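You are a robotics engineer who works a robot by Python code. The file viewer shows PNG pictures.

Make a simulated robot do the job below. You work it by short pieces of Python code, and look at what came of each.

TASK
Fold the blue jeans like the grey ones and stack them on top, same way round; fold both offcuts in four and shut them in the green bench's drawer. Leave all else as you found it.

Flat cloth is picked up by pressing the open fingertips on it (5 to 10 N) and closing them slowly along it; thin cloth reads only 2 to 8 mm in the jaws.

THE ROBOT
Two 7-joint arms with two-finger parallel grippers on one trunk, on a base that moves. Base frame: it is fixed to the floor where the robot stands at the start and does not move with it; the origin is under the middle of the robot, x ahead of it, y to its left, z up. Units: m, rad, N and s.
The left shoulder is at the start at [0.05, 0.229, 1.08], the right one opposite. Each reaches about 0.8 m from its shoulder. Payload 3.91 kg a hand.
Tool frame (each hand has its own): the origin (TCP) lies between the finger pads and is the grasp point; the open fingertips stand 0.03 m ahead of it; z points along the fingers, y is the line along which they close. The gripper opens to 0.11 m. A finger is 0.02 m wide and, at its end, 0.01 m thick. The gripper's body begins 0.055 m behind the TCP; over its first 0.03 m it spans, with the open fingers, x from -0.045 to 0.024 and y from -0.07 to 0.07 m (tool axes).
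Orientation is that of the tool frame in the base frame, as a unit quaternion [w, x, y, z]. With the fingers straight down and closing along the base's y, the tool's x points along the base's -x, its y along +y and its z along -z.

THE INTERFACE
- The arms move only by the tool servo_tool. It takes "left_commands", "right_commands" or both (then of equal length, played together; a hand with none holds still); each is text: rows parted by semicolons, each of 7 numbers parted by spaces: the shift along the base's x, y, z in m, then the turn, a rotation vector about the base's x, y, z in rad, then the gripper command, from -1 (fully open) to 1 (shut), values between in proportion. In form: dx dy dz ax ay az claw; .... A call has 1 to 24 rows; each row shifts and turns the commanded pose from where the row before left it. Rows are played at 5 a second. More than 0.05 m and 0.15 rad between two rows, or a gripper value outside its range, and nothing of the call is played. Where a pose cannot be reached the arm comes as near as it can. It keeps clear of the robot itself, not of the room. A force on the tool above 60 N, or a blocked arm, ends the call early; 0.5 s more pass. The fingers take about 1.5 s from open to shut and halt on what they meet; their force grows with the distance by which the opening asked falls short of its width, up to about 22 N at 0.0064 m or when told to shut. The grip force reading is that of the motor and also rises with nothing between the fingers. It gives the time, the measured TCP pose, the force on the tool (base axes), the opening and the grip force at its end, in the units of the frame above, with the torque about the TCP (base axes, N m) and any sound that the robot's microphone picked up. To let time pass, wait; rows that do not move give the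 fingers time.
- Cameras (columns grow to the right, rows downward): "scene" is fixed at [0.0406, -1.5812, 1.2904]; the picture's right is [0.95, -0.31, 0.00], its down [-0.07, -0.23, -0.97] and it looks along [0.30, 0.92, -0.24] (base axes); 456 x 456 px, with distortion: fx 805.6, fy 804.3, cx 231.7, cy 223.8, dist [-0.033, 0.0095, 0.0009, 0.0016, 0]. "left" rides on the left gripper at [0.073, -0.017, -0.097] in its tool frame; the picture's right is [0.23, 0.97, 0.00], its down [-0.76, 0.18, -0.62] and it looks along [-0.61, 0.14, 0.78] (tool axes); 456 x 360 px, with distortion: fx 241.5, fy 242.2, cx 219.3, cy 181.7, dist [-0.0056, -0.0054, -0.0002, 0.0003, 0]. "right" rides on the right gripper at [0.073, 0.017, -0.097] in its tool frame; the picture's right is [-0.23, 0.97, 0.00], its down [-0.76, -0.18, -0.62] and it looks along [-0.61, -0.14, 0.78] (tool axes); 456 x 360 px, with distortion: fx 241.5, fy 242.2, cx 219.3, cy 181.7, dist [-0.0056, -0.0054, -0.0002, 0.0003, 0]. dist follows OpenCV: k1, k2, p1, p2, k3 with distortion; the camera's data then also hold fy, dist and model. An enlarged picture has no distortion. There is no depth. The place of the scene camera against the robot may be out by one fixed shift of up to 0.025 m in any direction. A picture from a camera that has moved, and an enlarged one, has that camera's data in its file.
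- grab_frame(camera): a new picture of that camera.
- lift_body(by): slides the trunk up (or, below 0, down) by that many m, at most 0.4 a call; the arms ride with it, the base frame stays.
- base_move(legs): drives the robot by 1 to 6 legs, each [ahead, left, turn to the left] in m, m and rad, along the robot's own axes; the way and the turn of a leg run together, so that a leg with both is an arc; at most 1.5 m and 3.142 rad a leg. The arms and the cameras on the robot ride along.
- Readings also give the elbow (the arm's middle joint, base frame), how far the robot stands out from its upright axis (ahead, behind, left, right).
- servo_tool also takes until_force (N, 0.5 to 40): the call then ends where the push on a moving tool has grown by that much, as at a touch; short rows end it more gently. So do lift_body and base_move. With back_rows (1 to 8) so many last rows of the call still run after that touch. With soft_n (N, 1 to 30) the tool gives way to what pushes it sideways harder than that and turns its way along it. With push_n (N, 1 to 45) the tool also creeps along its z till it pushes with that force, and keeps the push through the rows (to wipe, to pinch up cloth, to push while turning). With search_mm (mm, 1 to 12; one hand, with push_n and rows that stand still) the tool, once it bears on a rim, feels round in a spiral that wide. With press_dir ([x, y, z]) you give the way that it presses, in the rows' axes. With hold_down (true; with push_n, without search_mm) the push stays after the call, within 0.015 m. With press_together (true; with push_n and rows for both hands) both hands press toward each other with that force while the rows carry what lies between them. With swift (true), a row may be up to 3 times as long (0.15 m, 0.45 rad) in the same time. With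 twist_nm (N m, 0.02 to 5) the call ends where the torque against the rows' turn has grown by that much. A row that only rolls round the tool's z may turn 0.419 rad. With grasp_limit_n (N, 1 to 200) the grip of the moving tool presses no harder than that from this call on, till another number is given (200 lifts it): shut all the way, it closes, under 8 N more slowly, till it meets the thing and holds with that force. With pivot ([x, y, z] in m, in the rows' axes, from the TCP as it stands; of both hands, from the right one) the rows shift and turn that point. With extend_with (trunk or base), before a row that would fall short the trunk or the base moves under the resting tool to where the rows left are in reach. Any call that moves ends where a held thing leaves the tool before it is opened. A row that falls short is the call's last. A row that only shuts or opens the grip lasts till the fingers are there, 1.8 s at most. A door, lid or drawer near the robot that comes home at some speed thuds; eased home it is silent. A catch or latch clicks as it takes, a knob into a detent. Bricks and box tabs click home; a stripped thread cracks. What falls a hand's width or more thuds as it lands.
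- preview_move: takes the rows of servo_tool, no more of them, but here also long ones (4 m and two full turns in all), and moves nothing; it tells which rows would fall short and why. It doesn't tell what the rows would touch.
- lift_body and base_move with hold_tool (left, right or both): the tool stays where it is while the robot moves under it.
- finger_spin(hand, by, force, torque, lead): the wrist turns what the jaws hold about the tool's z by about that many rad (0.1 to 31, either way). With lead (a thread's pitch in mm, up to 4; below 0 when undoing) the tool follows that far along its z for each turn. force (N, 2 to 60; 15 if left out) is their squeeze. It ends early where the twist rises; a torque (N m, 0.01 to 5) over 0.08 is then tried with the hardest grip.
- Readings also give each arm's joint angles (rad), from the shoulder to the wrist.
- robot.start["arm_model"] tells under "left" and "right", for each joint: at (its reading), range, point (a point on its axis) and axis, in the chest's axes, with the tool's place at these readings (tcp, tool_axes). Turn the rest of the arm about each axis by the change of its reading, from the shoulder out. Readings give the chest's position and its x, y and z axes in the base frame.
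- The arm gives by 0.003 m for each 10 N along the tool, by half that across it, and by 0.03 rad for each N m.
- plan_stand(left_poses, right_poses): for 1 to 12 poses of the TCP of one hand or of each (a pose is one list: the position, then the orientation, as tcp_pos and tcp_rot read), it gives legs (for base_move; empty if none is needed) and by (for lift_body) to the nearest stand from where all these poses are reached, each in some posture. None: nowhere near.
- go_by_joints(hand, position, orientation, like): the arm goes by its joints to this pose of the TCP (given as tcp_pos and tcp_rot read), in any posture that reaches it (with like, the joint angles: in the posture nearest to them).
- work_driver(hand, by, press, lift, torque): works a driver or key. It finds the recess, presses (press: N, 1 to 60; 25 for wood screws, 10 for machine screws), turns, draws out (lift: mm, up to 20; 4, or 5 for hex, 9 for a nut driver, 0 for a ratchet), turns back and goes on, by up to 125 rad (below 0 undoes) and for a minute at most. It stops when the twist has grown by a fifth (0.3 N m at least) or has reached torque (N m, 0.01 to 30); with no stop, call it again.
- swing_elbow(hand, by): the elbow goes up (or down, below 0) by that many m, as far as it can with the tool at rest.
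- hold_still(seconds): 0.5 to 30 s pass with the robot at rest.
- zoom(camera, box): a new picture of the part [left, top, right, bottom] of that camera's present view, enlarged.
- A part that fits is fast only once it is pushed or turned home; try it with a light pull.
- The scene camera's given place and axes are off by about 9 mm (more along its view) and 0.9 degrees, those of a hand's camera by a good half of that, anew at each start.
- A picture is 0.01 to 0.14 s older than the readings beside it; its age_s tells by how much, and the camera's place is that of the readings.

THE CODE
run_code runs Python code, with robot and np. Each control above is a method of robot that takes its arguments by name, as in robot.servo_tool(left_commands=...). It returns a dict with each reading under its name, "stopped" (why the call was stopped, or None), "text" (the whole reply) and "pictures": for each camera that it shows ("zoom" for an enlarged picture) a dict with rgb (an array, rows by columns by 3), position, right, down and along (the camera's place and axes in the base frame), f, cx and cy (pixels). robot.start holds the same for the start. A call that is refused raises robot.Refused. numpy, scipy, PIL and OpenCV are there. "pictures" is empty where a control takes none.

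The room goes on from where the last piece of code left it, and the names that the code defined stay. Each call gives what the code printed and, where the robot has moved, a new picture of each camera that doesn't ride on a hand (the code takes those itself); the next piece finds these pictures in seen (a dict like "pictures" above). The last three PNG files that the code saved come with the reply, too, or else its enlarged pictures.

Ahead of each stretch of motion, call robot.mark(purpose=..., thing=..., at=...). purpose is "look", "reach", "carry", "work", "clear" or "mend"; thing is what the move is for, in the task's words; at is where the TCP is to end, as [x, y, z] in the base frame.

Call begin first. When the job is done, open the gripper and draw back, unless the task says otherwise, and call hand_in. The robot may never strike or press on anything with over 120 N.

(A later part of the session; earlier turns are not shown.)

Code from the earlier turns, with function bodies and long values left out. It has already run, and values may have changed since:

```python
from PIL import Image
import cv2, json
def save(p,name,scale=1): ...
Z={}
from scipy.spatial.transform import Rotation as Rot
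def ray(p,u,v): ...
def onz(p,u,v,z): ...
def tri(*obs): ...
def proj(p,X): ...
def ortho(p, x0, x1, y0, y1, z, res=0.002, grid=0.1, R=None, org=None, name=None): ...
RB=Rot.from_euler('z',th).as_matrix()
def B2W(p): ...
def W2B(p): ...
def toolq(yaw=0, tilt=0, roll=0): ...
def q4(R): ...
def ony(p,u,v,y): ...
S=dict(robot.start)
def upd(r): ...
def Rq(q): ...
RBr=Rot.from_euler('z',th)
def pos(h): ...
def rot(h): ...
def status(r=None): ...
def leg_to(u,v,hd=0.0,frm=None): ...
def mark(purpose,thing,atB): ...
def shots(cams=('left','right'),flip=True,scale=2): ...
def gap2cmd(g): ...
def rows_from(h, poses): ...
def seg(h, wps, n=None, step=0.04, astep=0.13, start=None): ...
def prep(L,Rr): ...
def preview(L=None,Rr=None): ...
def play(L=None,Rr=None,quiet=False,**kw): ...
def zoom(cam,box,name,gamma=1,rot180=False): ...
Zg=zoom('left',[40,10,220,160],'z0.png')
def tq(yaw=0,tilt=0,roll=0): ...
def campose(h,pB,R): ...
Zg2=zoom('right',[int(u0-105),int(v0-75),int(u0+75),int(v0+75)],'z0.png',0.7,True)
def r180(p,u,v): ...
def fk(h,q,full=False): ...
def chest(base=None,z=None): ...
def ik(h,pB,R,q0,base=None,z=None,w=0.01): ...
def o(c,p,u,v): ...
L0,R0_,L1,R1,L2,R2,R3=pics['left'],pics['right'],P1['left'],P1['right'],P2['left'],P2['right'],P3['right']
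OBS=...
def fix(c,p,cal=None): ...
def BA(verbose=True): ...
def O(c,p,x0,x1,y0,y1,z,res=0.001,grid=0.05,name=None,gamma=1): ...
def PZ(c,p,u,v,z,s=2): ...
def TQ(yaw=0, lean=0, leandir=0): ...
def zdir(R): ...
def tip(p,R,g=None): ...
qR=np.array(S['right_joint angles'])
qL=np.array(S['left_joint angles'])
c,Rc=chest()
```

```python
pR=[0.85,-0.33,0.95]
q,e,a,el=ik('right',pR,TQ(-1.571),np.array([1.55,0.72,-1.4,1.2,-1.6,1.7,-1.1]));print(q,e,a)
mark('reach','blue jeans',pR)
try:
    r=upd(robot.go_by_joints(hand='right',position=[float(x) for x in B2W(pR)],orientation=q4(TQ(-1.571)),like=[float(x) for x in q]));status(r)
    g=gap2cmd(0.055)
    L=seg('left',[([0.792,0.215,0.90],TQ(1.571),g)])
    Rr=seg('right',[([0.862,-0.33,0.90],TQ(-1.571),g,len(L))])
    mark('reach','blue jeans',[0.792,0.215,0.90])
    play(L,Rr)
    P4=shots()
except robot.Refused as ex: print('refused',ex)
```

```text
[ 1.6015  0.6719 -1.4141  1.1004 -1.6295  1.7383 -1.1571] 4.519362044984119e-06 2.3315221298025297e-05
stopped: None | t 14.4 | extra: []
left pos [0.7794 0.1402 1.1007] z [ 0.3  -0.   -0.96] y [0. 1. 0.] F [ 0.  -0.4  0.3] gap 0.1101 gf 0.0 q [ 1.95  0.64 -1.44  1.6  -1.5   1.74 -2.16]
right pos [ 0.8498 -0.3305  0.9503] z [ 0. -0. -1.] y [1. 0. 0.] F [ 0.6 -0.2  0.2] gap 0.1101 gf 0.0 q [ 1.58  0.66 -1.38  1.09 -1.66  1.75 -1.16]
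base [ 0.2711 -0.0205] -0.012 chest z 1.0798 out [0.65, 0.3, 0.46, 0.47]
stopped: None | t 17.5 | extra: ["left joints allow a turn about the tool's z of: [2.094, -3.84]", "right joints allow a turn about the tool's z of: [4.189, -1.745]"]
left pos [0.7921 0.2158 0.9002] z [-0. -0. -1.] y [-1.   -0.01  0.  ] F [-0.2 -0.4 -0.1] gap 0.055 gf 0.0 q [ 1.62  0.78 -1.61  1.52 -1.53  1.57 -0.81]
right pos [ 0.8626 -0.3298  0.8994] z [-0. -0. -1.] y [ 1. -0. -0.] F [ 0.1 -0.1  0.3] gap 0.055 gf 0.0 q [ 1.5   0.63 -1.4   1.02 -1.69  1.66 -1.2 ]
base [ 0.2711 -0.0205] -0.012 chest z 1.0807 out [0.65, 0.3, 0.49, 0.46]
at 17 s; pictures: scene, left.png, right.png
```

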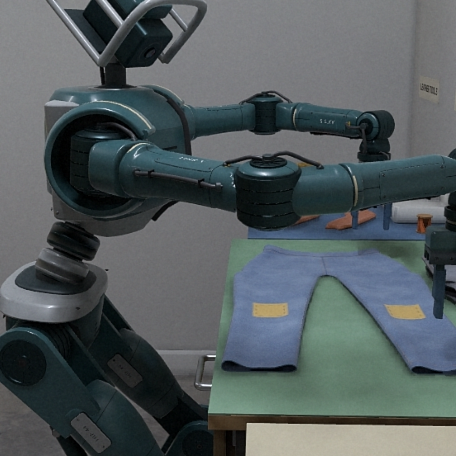

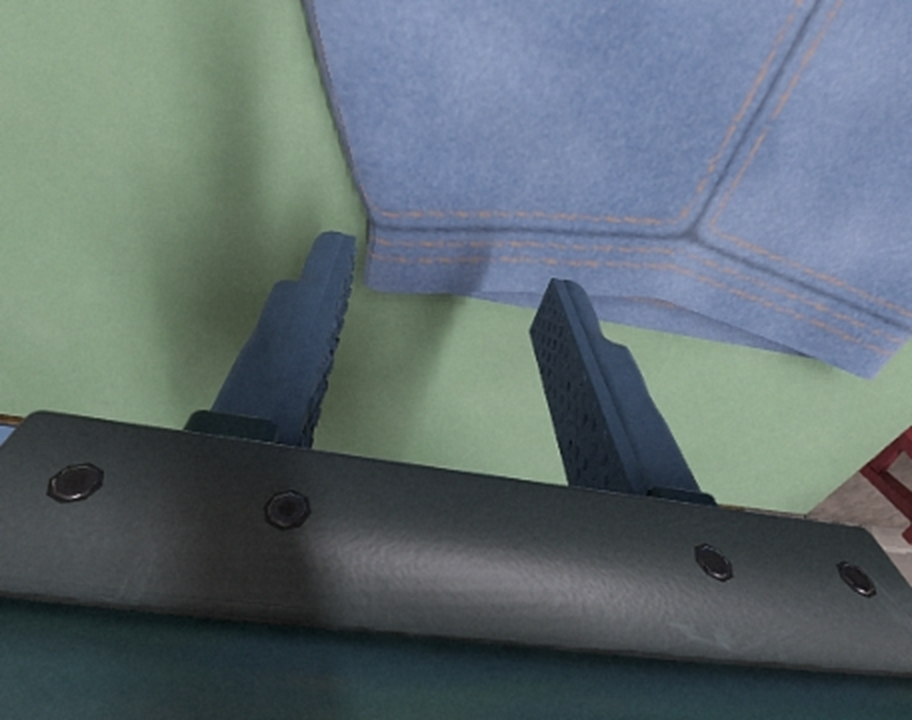

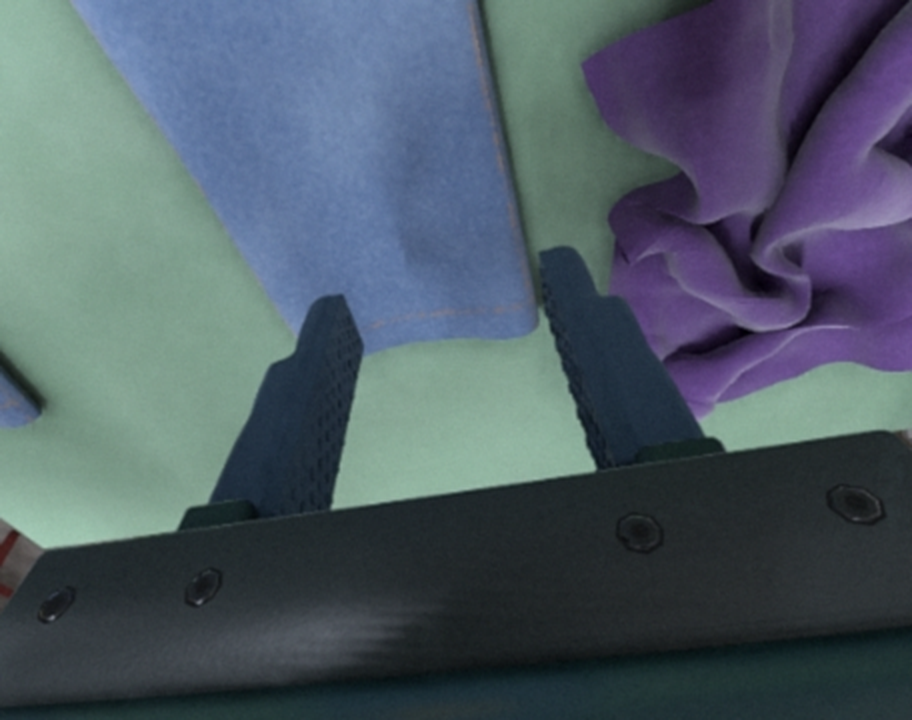

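```python
def foot(im,x1,y1,res,pB,R,gap,col=(255,0,0)):
    Rm=(RBr.inv()*R).as_matrix()
    for s in(1,-1):
        pts=[np.array(pB)+Rm@np.array([a,s*(gap/2+b),0]) for a,b in[(-.01,0),(.01,0),(.01,.01),(-.01,.01)]]
        cv2.polylines(im,[np.array([[(y1-p[1])/res,(x1-p[0])/res] for p in pts]).round().astype(np.int32)],True,col,1)
    return im
a=O('left',P4['left'],0.52,0.92,0.1,0.35,0.81,res=0.0005);foot(a,0.92,0.35,0.0005,[0.797,0.225,0],TQ(1.571),0.055)
b=O('right',P4['right'],0.58,0.98,-0.45,-0.2,0.808,res=0.0005);foot(b,0.98,-0.2,0.0005,[0.860,-0.345,0],TQ(1.571),0.055)
Image.fromarray(np.hstack([a,b])).save('o1.png')
```

```text
at 17 s; pictures: o1.png
```

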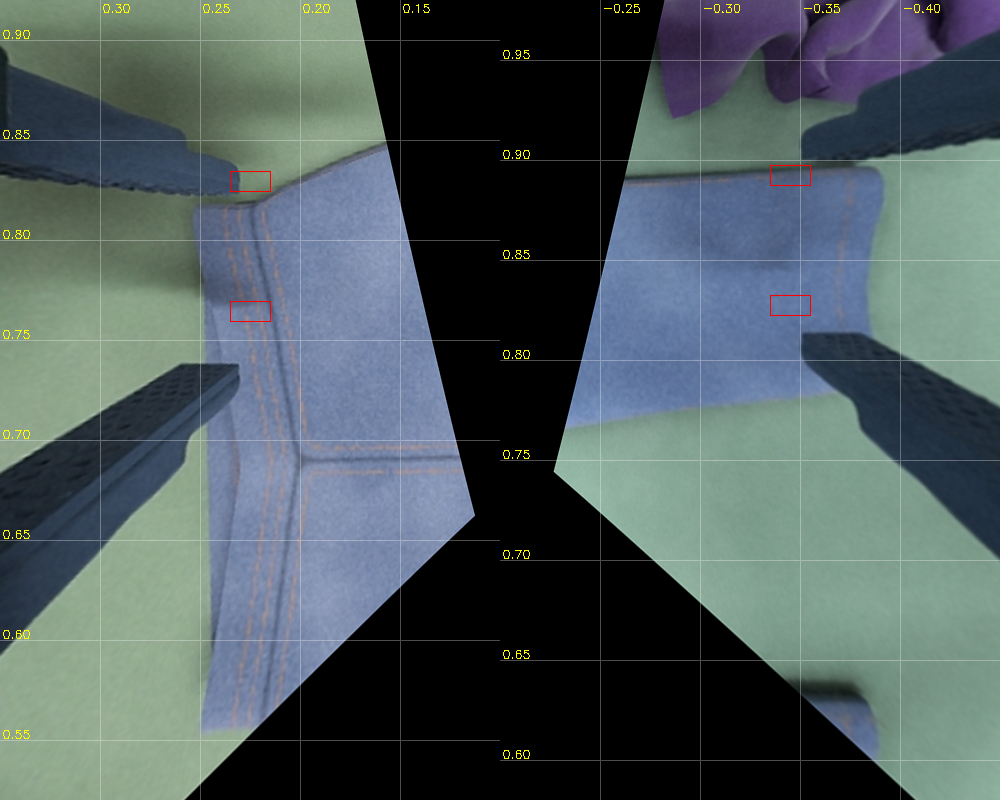

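```python
g=gap2cmd(0.055)
mark('reach','blue jeans',[0.80,0.228,0.832])
L=seg('left',[([0.800,0.228,0.865],TQ(1.571),g,2),([0.800,0.228,0.843],None,g,2)])
Rr=seg('right',[([0.8745,-0.352,0.865],TQ(-1.571),g,2),([0.8745,-0.352,0.843],None,g,2)])
play(L,Rr)
L=seg('left',[(None,None,g,5)]);Rr=seg('right',[(None,None,g,5)])
r=play(L,Rr,push_n=7)
P5=shots()
```

```text
stopped: None | t 18.9 | extra: ["left joints allow a turn about the tool's z of: [2.094, -3.84]", "right joints allow a turn about the tool's z of: [4.363, -1.571]"]
left pos [0.8004 0.2279 0.8427] z [ 0.01  0.   -1.  ] y [-1.    0.01 -0.01] F [-0.1 -0.  -0.1] gap 0.055 gf 0.0 q [ 1.52  0.77 -1.65  1.47 -1.6   1.46 -0.86]
right pos [ 0.8744 -0.3526  0.843 ] z [-0.  0. -1.] y [ 1.  0. -0.] F [ 0.1 -0.3  0.5] gap 0.055 gf 0.1 q [ 1.42  0.59 -1.42  0.87 -1.71  1.54 -1.31]
base [ 0.2711 -0.0205] -0.012 chest z 1.0807 out [0.66, 0.3, 0.5, 0.45]
stopped: None | t 20.0 | extra: ["left joints allow a turn about the tool's z of: [2.094, -3.84]", "right joints allow a turn about the tool's z of: [4.363, -1.571]"]
left pos [0.8004 0.2278 0.8355] z [ 0.  0. -1.] y [-1.    0.01 -0.  ] F [-0.2  0.2  7.4] gap 0.055 gf 0.4 q [ 1.5   0.77 -1.65  1.46 -1.61  1.44 -0.87]
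right pos [ 0.8743 -0.3526  0.834 ] z [-0.  0. -1.] y [ 1.  0. -0.] F [ 0.5 -0.2  7.2] gap 0.0549 gf 0.2 q [ 1.4   0.59 -1.42  0.87 -1.71  1.53 -1.32]
base [ 0.2711 -0.0205] -0.012 chest z 1.081 out [0.66, 0.3, 0.49, 0.45]
at 20 s; pictures: scene, left.png, right.png
```

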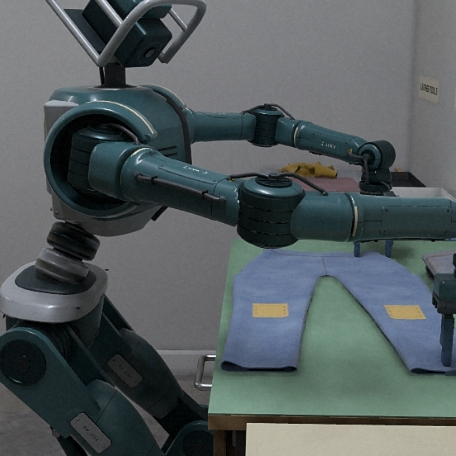

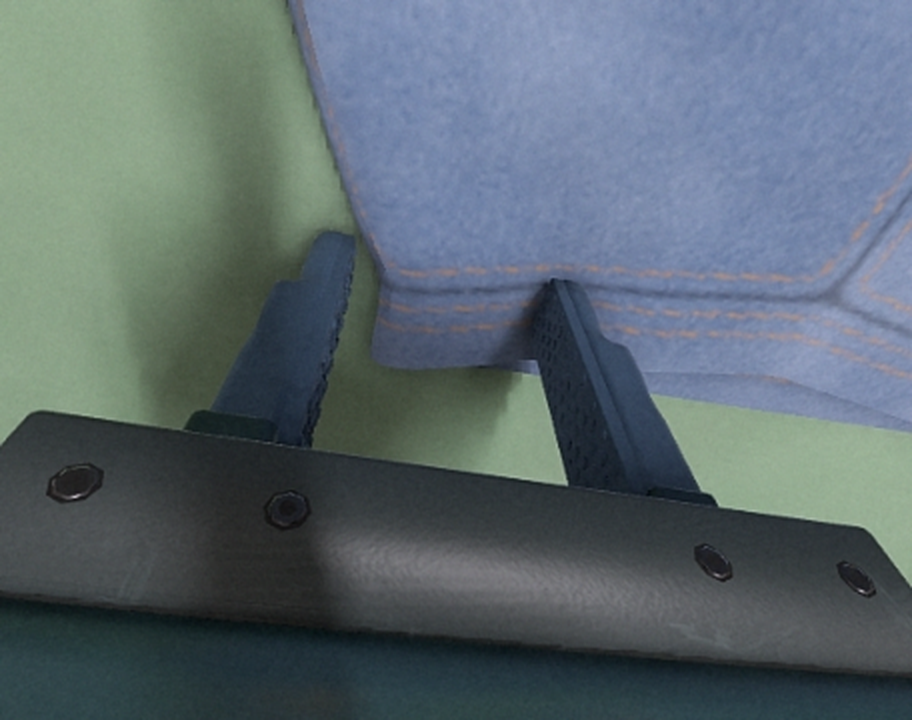

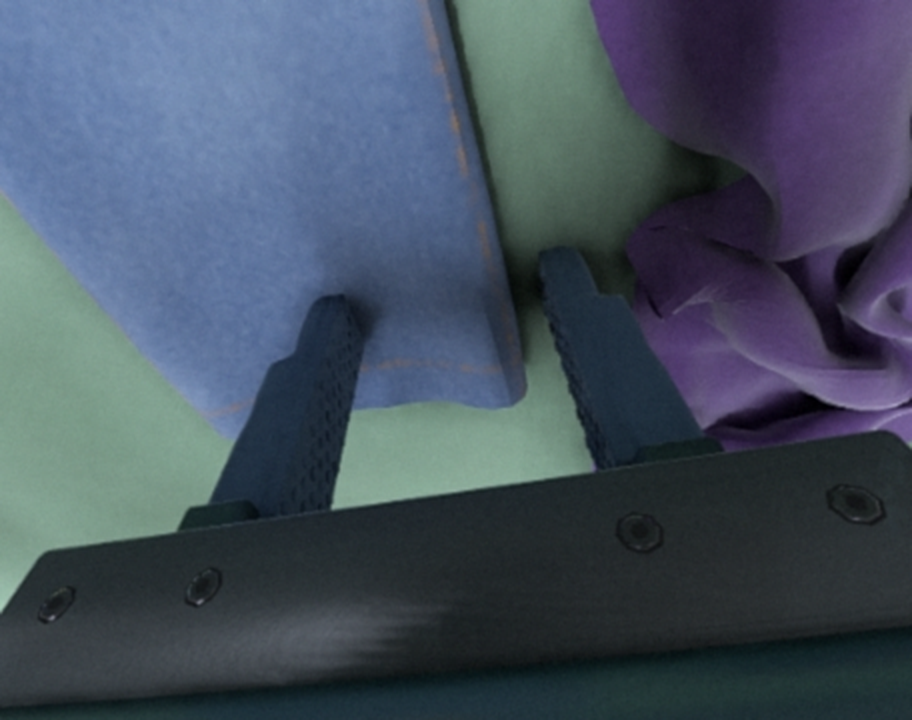

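```python
mark('work','blue jeans',[0.778,0.228,0.835])
pl,pr=pos('left'),pos('right')
L=seg('left',[(pl+[-0.022,0,0],None,gap2cmd(0.011),8),(None,None,1,3),(None,None,1,2)])
Rr=seg('right',[(pr+[-0.022,0,0],None,gap2cmd(0.011),8),(None,None,1,3),(None,None,1,2)])
r=play(L,Rr,push_n=6)
P6=shots()
```

```text
stopped: None | t 27.8 | extra: ["left joints allow a turn about the tool's z of: [2.094, -3.84]", "right joints allow a turn about the tool's z of: [4.189, -1.745]"]
left pos [0.7784 0.2267 0.8359] z [ 0.01  0.   -1.  ] y [-1.    0.   -0.01] F [-0.6 -2.1  7.1] gap 0.0066 gf 17.8 q [ 1.5   0.83 -1.65  1.58 -1.62  1.44 -0.8 ]
right pos [ 0.8531 -0.3516  0.8354] z [ 0.    0.01 -1.  ] y [1. 0. 0.] F [0.1 0.9 5.8] gap 0.0062 gf 8.2 q [ 1.39  0.68 -1.42  1.04 -1.7   1.53 -1.24]
base [ 0.2711 -0.0205] -0.012 chest z 1.0808 out [0.64, 0.3, 0.51, 0.47]
at 28 s; pictures: scene, left.png, right.png
```

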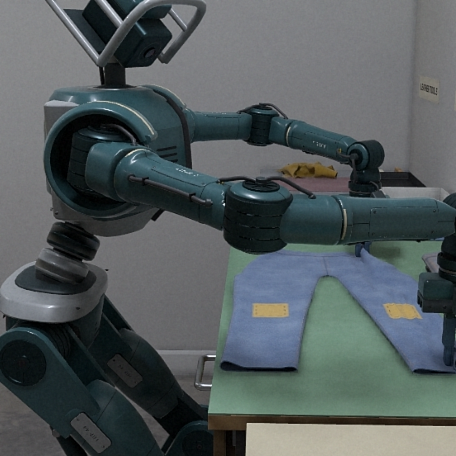

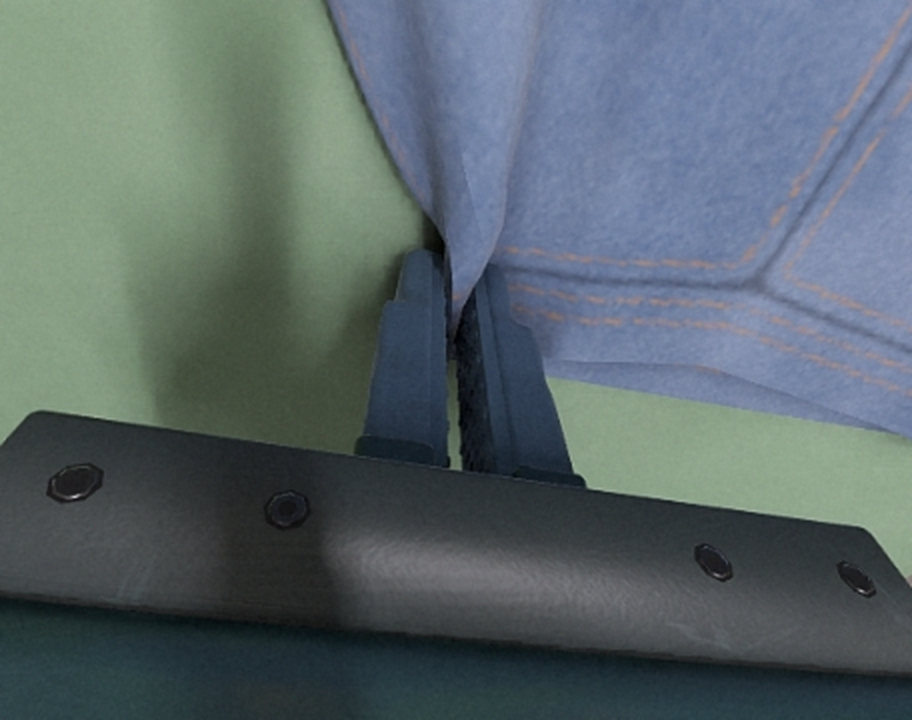

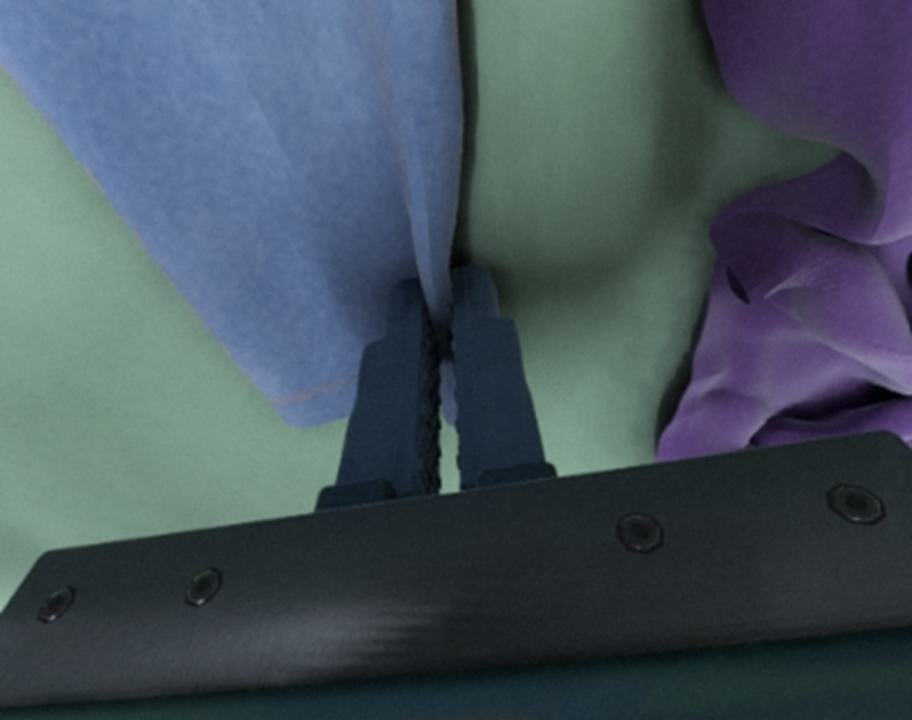

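```python
import time
def T(p,R,g,n=None):
    w=(tip(p,R),R,g);return w+(n,) if n else w
RL=lambda a:TQ(1.571,a,0);RR=lambda a:TQ(-1.571,a,0)
mark('work','blue jeans',[0.61,0.227,0.85])
L=seg('left',[T([0.772,0.227,0.835],RL(0.05),1,3),T([0.750,0.228,0.863],RL(0.2),1,4)])
Rr=seg('right',[T([0.843,-0.352,0.855],RR(0.05),1,3),T([0.802,-0.356,0.912],RR(0.2),1,4)])
r=play(L,Rr)
P7=shots()
```

```text
stopped: None | t 29.7 | extra: ["left joints allow a turn about the tool's z of: [2.269, -3.665]", "right joints allow a turn about the tool's z of: [4.014, -1.92]"]
left pos [0.7442 0.2277 0.8894] z [ 0.19 -0.   -0.98] y [-0.98  0.   -0.19] F [ 0.2 -3.3 -0.9] gap 0.0064 gf 17.4 q [ 1.58  1.   -1.6   1.91 -1.73  1.43 -0.64]
right pos [ 0.7951 -0.3559  0.9374] z [ 0.19 -0.   -0.98] y [ 0.98 -0.    0.19] F [ 0.3  1.6 -1.1] gap 0.0045 gf 22.5 q [ 1.5   0.99 -1.34  1.59 -1.71  1.59 -1.  ]
base [ 0.2711 -0.0205] -0.012 chest z 1.0808 out [0.57, 0.3, 0.54, 0.54]
at 30 s; pictures: scene, left.png, right.png
```

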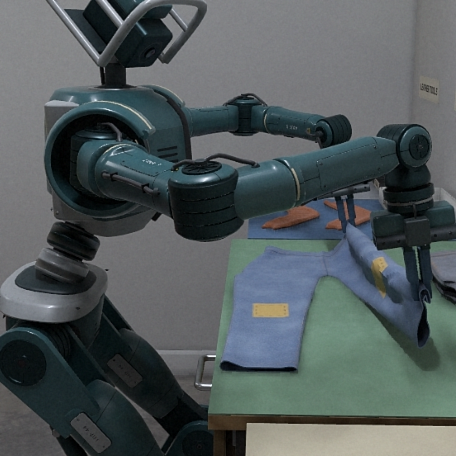

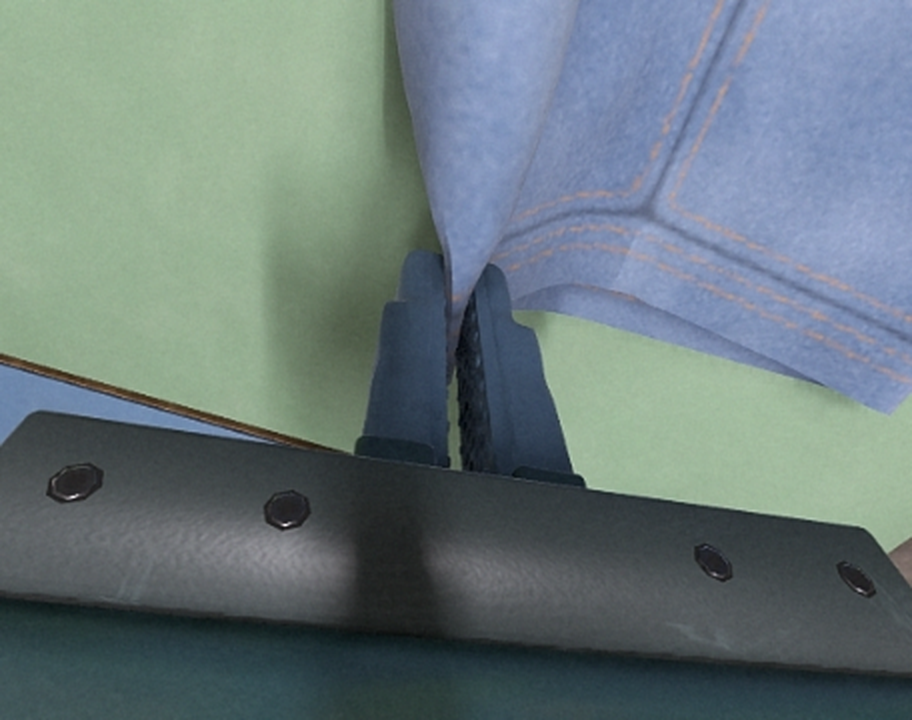

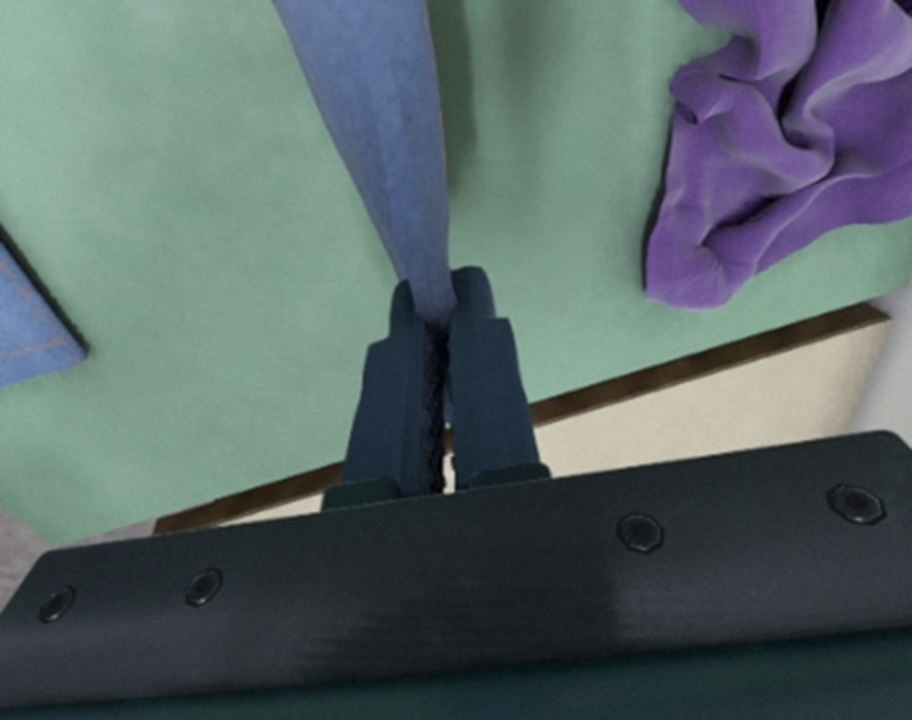

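```python
r=upd(robot.base_move(legs=[leg_to(0.16,-0.0205,-0.012)]));status(r)
P8=shots()
L=seg('left',[T([0.628,0.228,0.858],RL(0.35),1,3),T([0.617,0.228,0.842],RL(0.5),1,3),T([0.612,0.228,0.826],RL(0.65),1,3)])
Rr=seg('right',[T([0.625,-0.358,0.90],RR(0.35),1,3),T([0.575,-0.360,0.868],RR(0.5),1,3),T([0.556,-0.361,0.826],RR(0.65),1,3)])
preview(L,Rr)
```

```text
stopped: None | t 32.0 | extra: []
left pos [0.6343 0.2286 0.89  ] z [ 0.19 -0.   -0.98] y [-0.98 -0.   -0.19] F [ 0.2 -2.8 -0.1] gap 0.0062 gf 17.2 q [ 1.58  1.   -1.6   1.91 -1.73  1.43 -0.64]
right pos [ 0.6859 -0.3549  0.9379] z [ 0.19 -0.   -0.98] y [0.98 0.   0.19] F [-0.2  1.5 -0.9] gap 0.0045 gf 21.9 q [ 1.5   0.99 -1.33  1.59 -1.71  1.58 -1.  ]
base [ 0.1605 -0.0215] -0.009 chest z 1.0809 out [0.57, 0.3, 0.54, 0.54]
every row is in reach
at 33 s; pictures: scene, left.png, right.png
```

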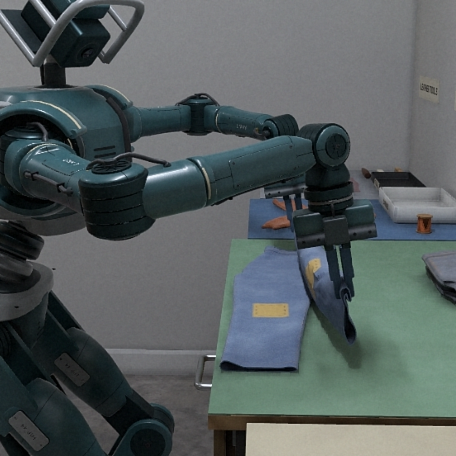

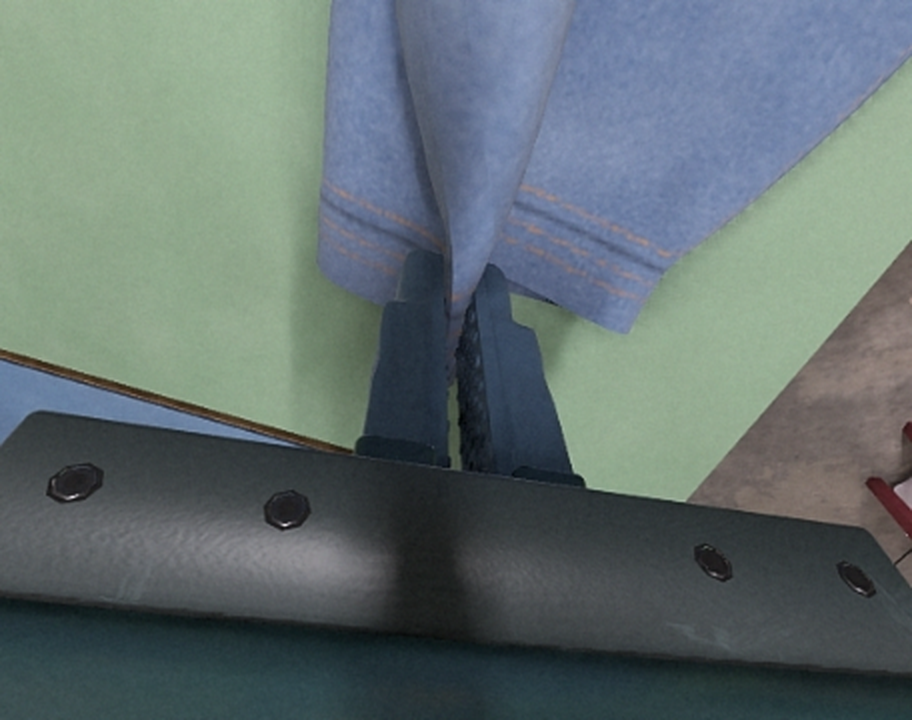

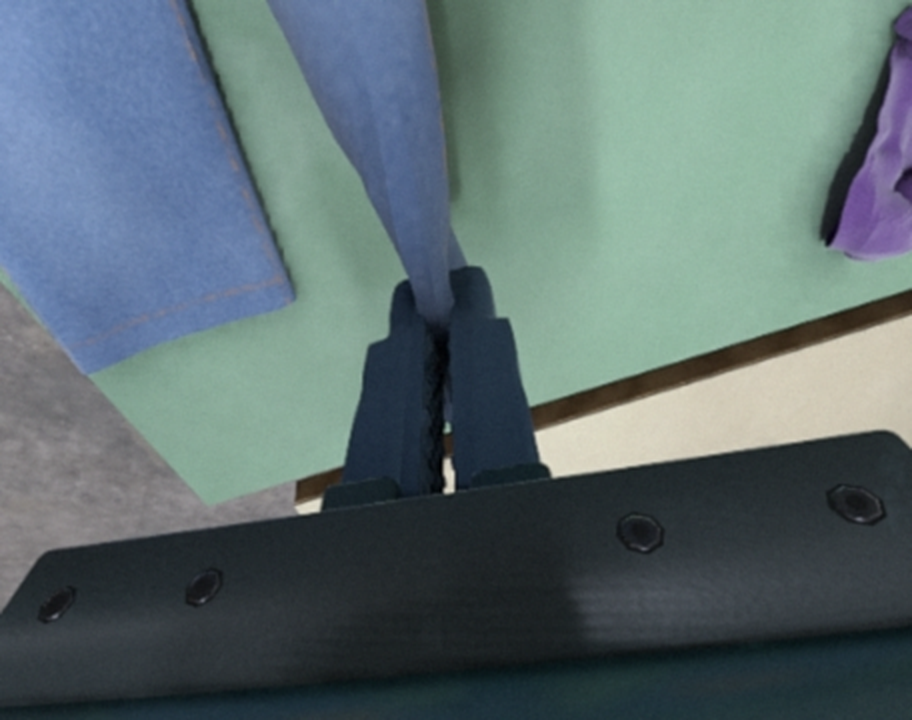

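```python
print('near waist',PZ('left',P8['left'],628,333,0.815),'was',PZ('left',P4['left'],873,378,0.815))
print('hem inner',PZ('right',P8['right'],295,299,0.81),'outer',PZ('right',P8['right'],90,375,0.81),'table corner',PZ('right',P8['right'],213,505,0.80))
Zs=zoom('scene',[210,230,390,380],'z0.png',0.8)
```

```text
near waist [0.5666 0.2462 0.815 ] was [0.5609 0.2459 0.815 ]
hem inner [ 0.6277 -0.3844  0.81  ] outer [ 0.5162 -0.3915  0.81  ] table corner [ 0.5148 -0.5146  0.8   ]
at 33 s; pictures: z0.png
```

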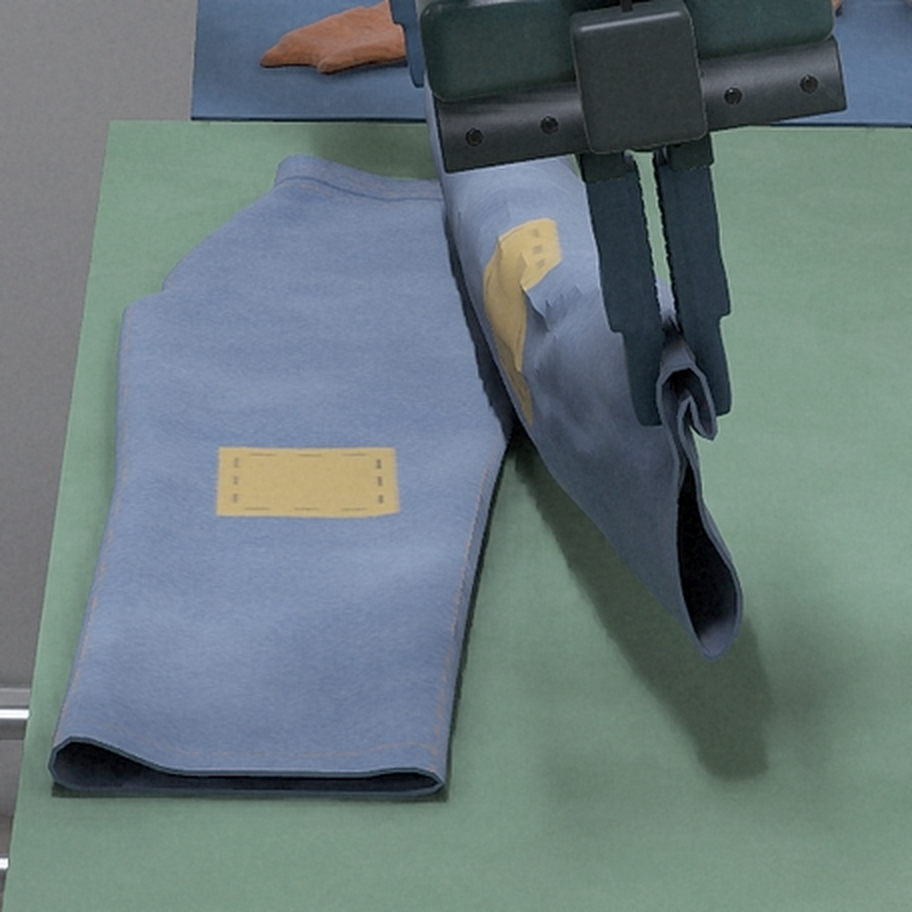

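```python
L=seg('left',[T([0.628,0.228,0.858],RL(0.35),1,3),T([0.617,0.228,0.842],RL(0.55),1,3),T([0.610,0.228,0.826],RL(0.75),1,3)])
Rr=seg('right',[T([0.625,-0.356,0.90],RR(0.35),1,3),T([0.575,-0.357,0.868],RR(0.55),1,3),T([0.553,-0.357,0.828],RR(0.75),1,3)])
preview(L,Rr)
r=play(L,Rr)
P9=shots()
Zs=zoom('scene',[200,230,380,380],'z0.png',0.8)
```

```text
every row is in reach
stopped: None | t 35.1 | extra: ["left joints allow a turn about the tool's z of: [3.142, -3.316]", "right joints allow a turn about the tool's z of: [3.316, -2.618]"]
left pos [0.5897 0.2278 0.8477] z [ 0.68 -0.   -0.73] y [-0.73 -0.   -0.68] F [-0.4 -2.2 -0.4] gap 0.0061 gf 16.1 q [ 1.33  1.24 -1.71  2.38 -2.65  1.17 -0.15]
right pos [ 0.5319 -0.3567  0.8501] z [ 0.68  0.01 -0.73] y [ 0.73 -0.    0.68] F [ 0.9 -1.8 -1.6] gap 0.0045 gf 22.3 q [ 1.1   1.65 -1.53  2.46 -2.63  0.87 -0.35]
base [ 0.16   -0.0216] -0.009 chest z 1.0809 out [0.46, 0.3, 0.58, 0.6]
at 35 s; pictures: scene, left.png, right.png, z0.png
```

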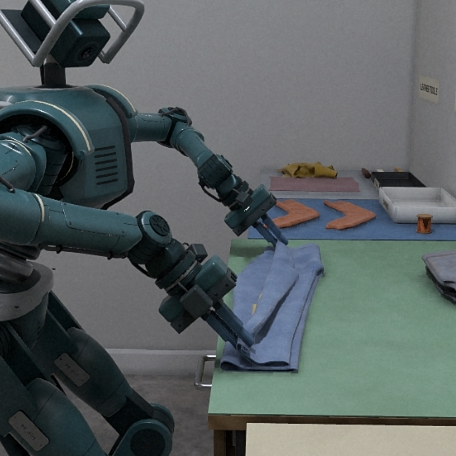

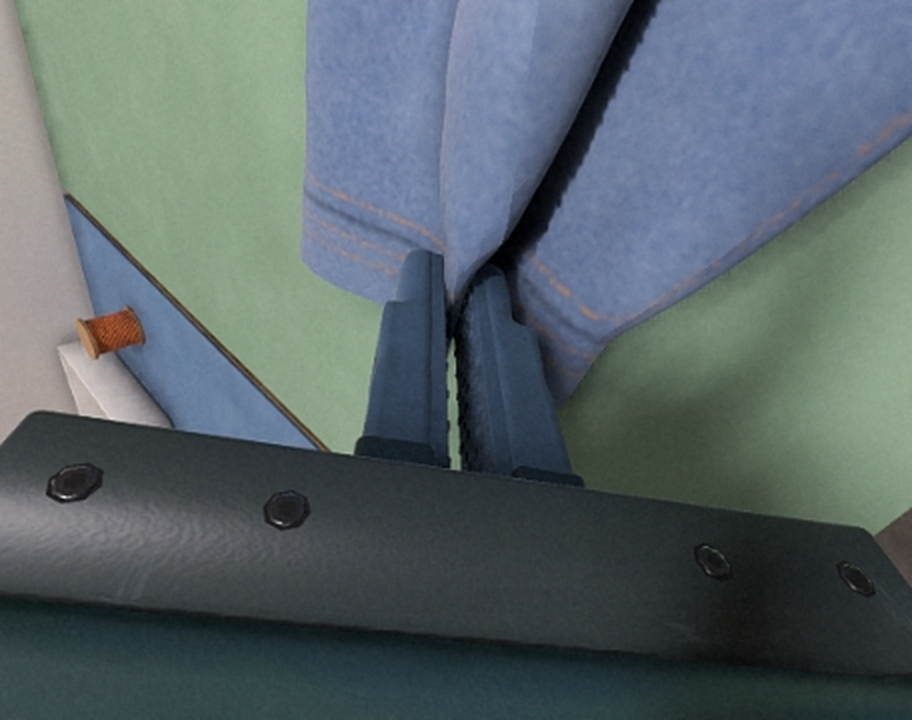

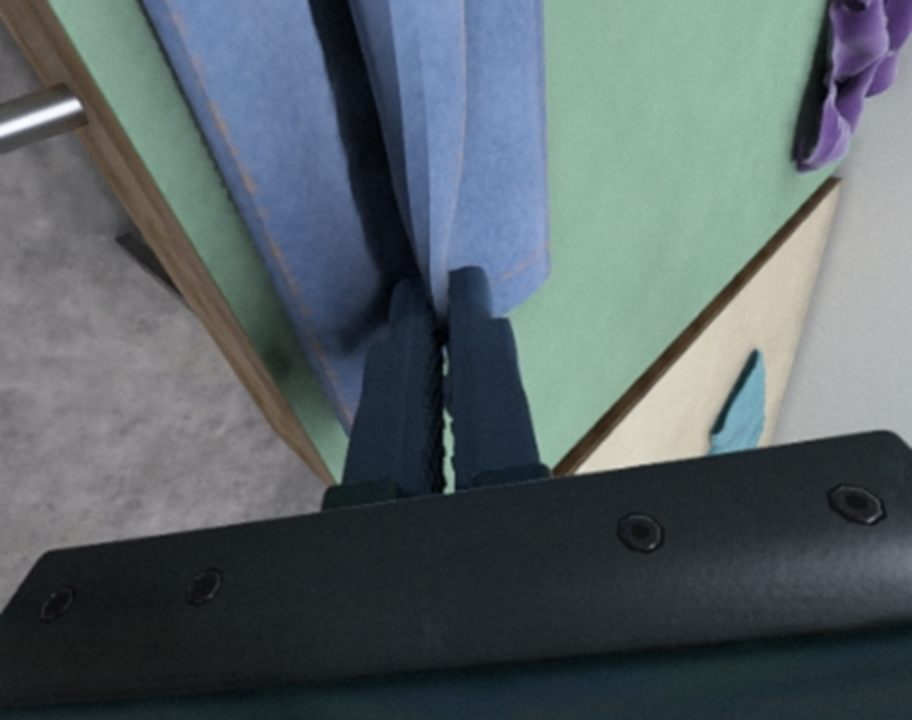

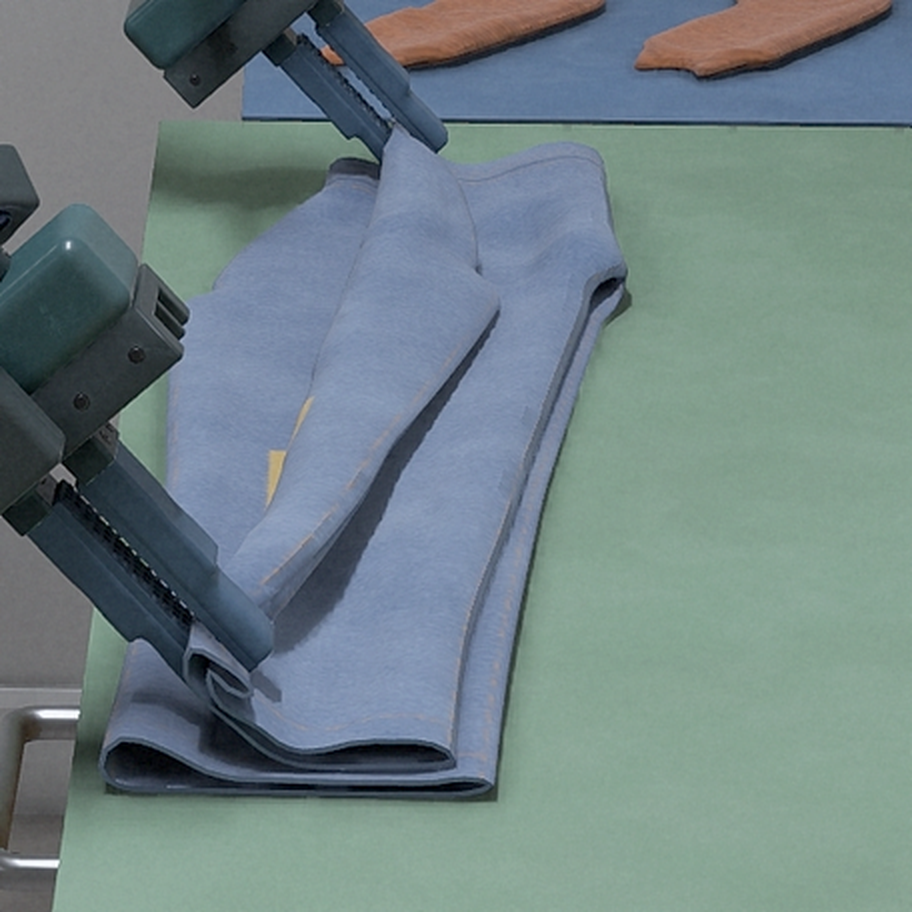

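```python
mark('clear','blue jeans',[0.55,0.228,0.93])
up=np.array([np.cos(0.75),0,np.sin(0.75)])
pl,pr=pos('left'),pos('right');g=gap2cmd(0.06)
L=seg('left',[(pl+up*0.027,None,g,5),(pl+up*0.027+[-0.04,0,0.02],RL(0.55),g,3),([0.555,0.228,0.93],RL(0.25),g,4)])
Rr=seg('right',[(pr+up*0.027,None,g,5),(pr+up*0.027+[-0.04,0,0.02],RR(0.5),g,3),([0.50,-0.357,0.93],RR(0.2),g,4)])
preview(L,Rr)
r=play(L,Rr)
P10=shots()
Zs=zoom('scene',[200,230,380,380],'z0.png',0.8)
```

```text
every row is in reach
stopped: None | t 38.8 | extra: ["left joints allow a turn about the tool's z of: [2.443, -3.491]", "right joints allow a turn about the tool's z of: [3.665, -2.094]"]
left pos [0.5559 0.2291 0.9298] z [ 0.25 -0.   -0.97] y [-0.97  0.   -0.25] F [-0.  -0.2  0. ] gap 0.0595 gf 0.1 q [ 1.65  1.18 -1.54  2.26 -1.7   1.52 -0.48]
right pos [ 0.4999 -0.3571  0.9306] z [ 0.2  -0.   -0.98] y [0.98 0.   0.2 ] F [-0.1 -0.9 -0.3] gap 0.06 gf 0.2 q [ 1.33  1.51 -1.19  2.33 -1.62  1.55 -0.77]
base [ 0.16   -0.0216] -0.009 chest z 1.0814 out [0.44, 0.3, 0.57, 0.6]
at 39 s; pictures: scene, left.png, right.png, z0.png
```

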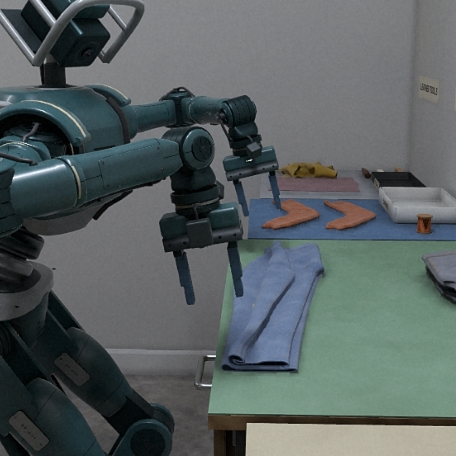

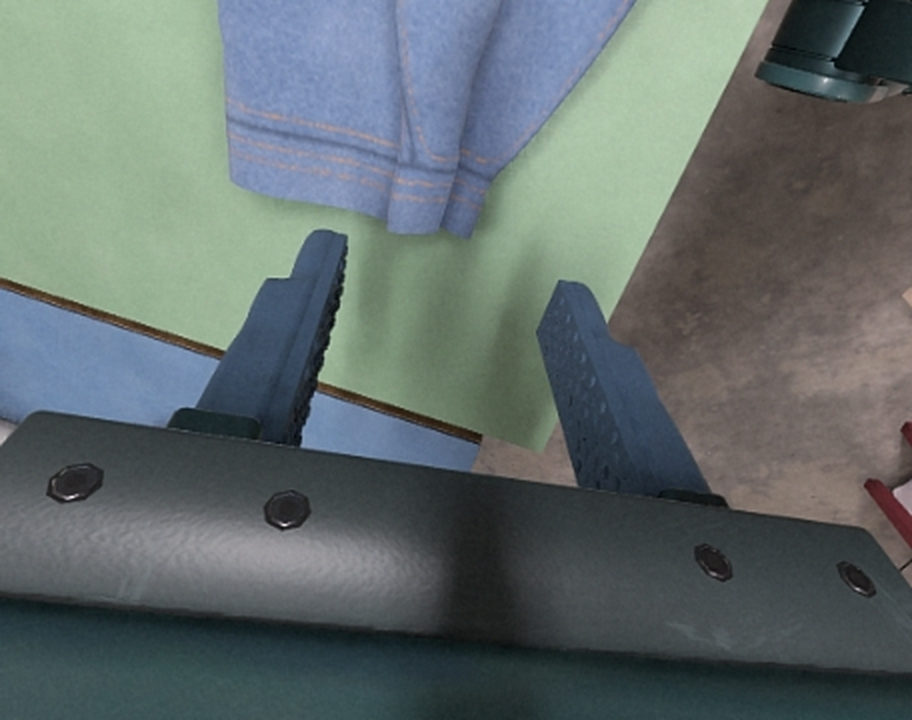

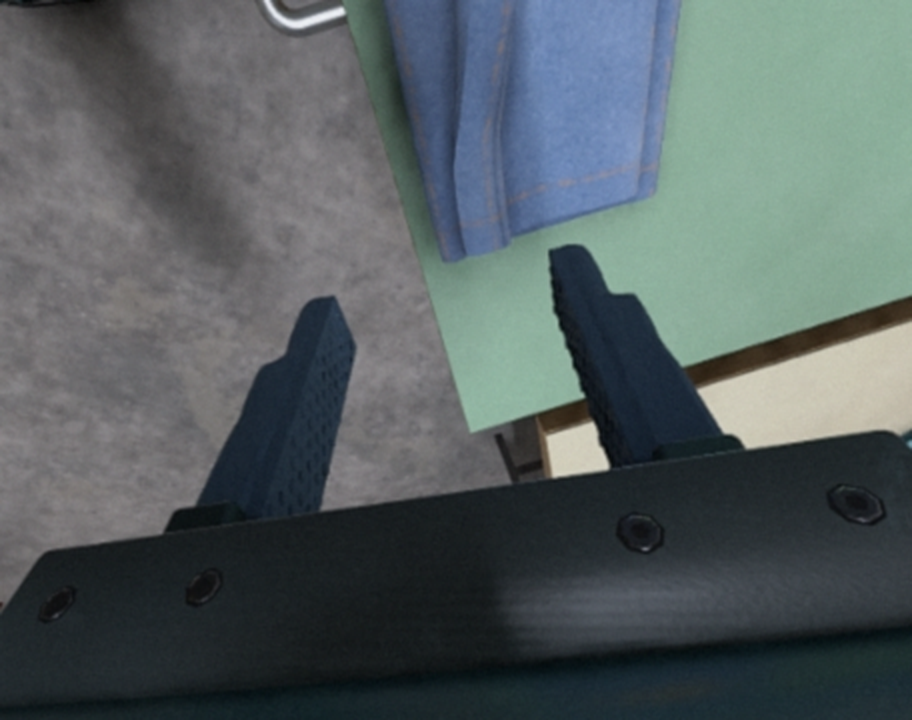

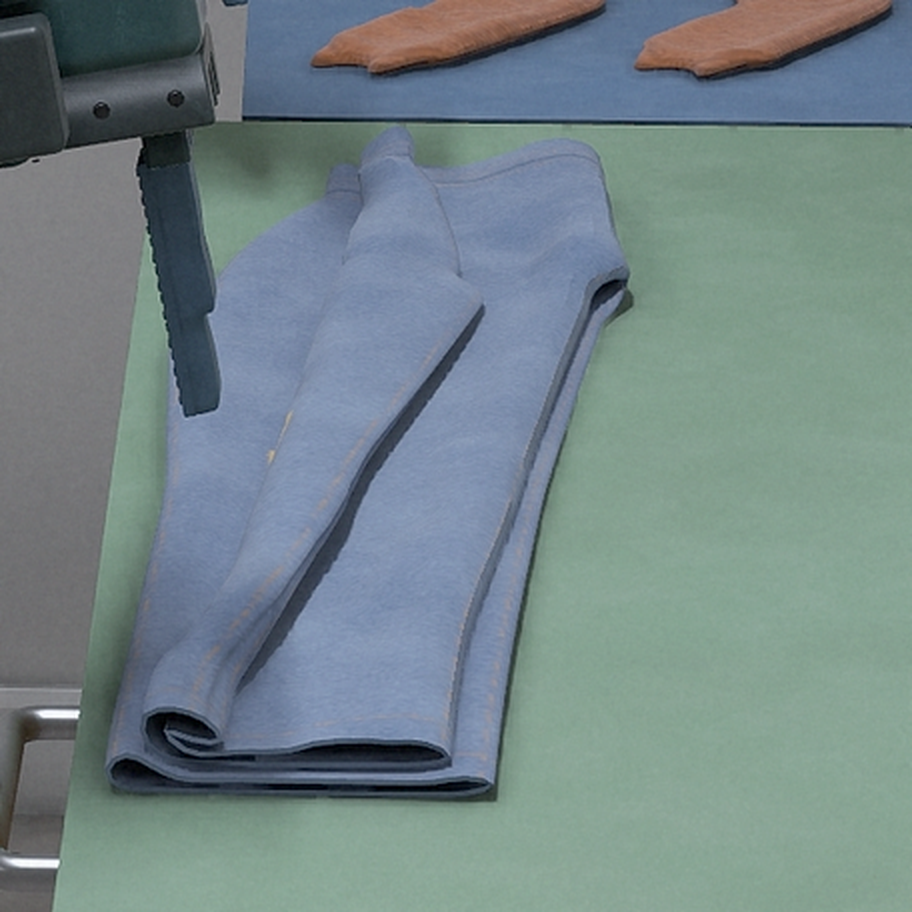

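```python
OBS['T_nr']+= [o('right',P8['right'],213,505),o('right',P10['right'],470,432)]
OBS['T_nl']+= [o('left',P10['left'],544,452)]
OBS['hem_ni']+= [o('right',P8['right'],295,299)]
OBS['waist_n']=[o('left',P4['left'],873,378),o('left',L0,447,440),o('scene',Z[0],230,157)]
ZK={'T_nr':0.801,'T_nl':0.801,'T_fl':0.801}
BA()
ims=[O('scene',Zs,0.46,0.74,-0.45,0.35,z,res=0.0008) for z in(0.815,0.83)]
Image.fromarray(np.vstack(ims)).save('o1.png')
a=O('left',P10['left'],0.46,0.74,0.1,0.35,0.825,res=0.0005);b=O('right',P10['right'],0.46,0.74,-0.45,-0.2,0.825,res=0.0005)
Image.fromarray(np.hstack([a,b])).save('o2.png')
```

```text
left [-0.0012  0.0033  0.0022 -0.0077 -0.0021  0.0095]
right [-0.0018  0.0024  0.0032  0.0046  0.0004 -0.0127]
scene [-0.0008  0.0163  0.0153  0.0152 -0.0131 -0.0199]
fp_near_L [ 0.7808 -0.1017  0.8135] [0.0007, 0.0008, 0.0006]
fp_far_L [ 0.8406 -0.1005  0.8146] [0.0008, 0.0006, 0.0012]
fp_far_R [ 0.8418 -0.1671  0.813 ] [0.0005, 0.0008, 0.0004]
fp_near_R [ 0.7818 -0.1696  0.8166] [0.0007, 0.0007]
np_near_L [ 0.5514 -0.108   0.8104] [0.0005, 0.0015, 0.0013]
np_near_R [ 0.5528 -0.1768  0.8099] [0.0008, 0.0008]
np_far_R [ 0.6118 -0.1751  0.8132] [0.0019, 0.0012, 0.0012]
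np_far_L [ 0.6114 -0.1051  0.8114] [0.0003, 0.0007, 0.0003, 0.0004]
T_nl [0.4867 0.3767 0.8017] [0.0009, 0.0007, 0.0006]
T_nr [ 0.5052 -0.524   0.8009] [0.0027, 0.002, 0.0028, 0.0017]
T_fl [1.0845 0.394  0.8014] [0.0023, 0.0023]
crotch [0.6917 0.0835 0.8087] [0.0005, 0.0013, 0.0016]
hem_fi [ 0.7804 -0.3896  0.8121] [0.0018, 0.0027, 0.0031]
hem_ni [ 0.621  -0.3922  0.8106] [0.0025, 0.002, 0.0025]
g_tip [ 0.9084 -0.0947  0.8357] [0.0015, 0.0002, 0.0015]
g_fold [ 0.9233 -0.0989  0.8379] [0.0005, 0.0005]
g_crotch [ 0.8932 -0.0466  0.8423] [0.0009, 0.0004, 0.0008]
g_waist [0.8837 0.1193 0.8406] [0.004, 0.0022, 0.0023]
g_low [ 0.9093 -0.0844  0.8129] [0.0008, 0.0002, 0.0008]
h1 [ 0.4698 -0.2886  0.7307] [0.0001, 0.0001]
h2 [ 0.4671 -0.1744  0.7306] [0.0003, 0.0003]
spool [0.9504 0.4667 0.8506] [0.002, 0.0008, 0.0013]
waist_n [0.5653 0.2486 0.8195] [0.0001, 0.001, 0.001]
at 39 s; pictures: o1.png, o2.png
```

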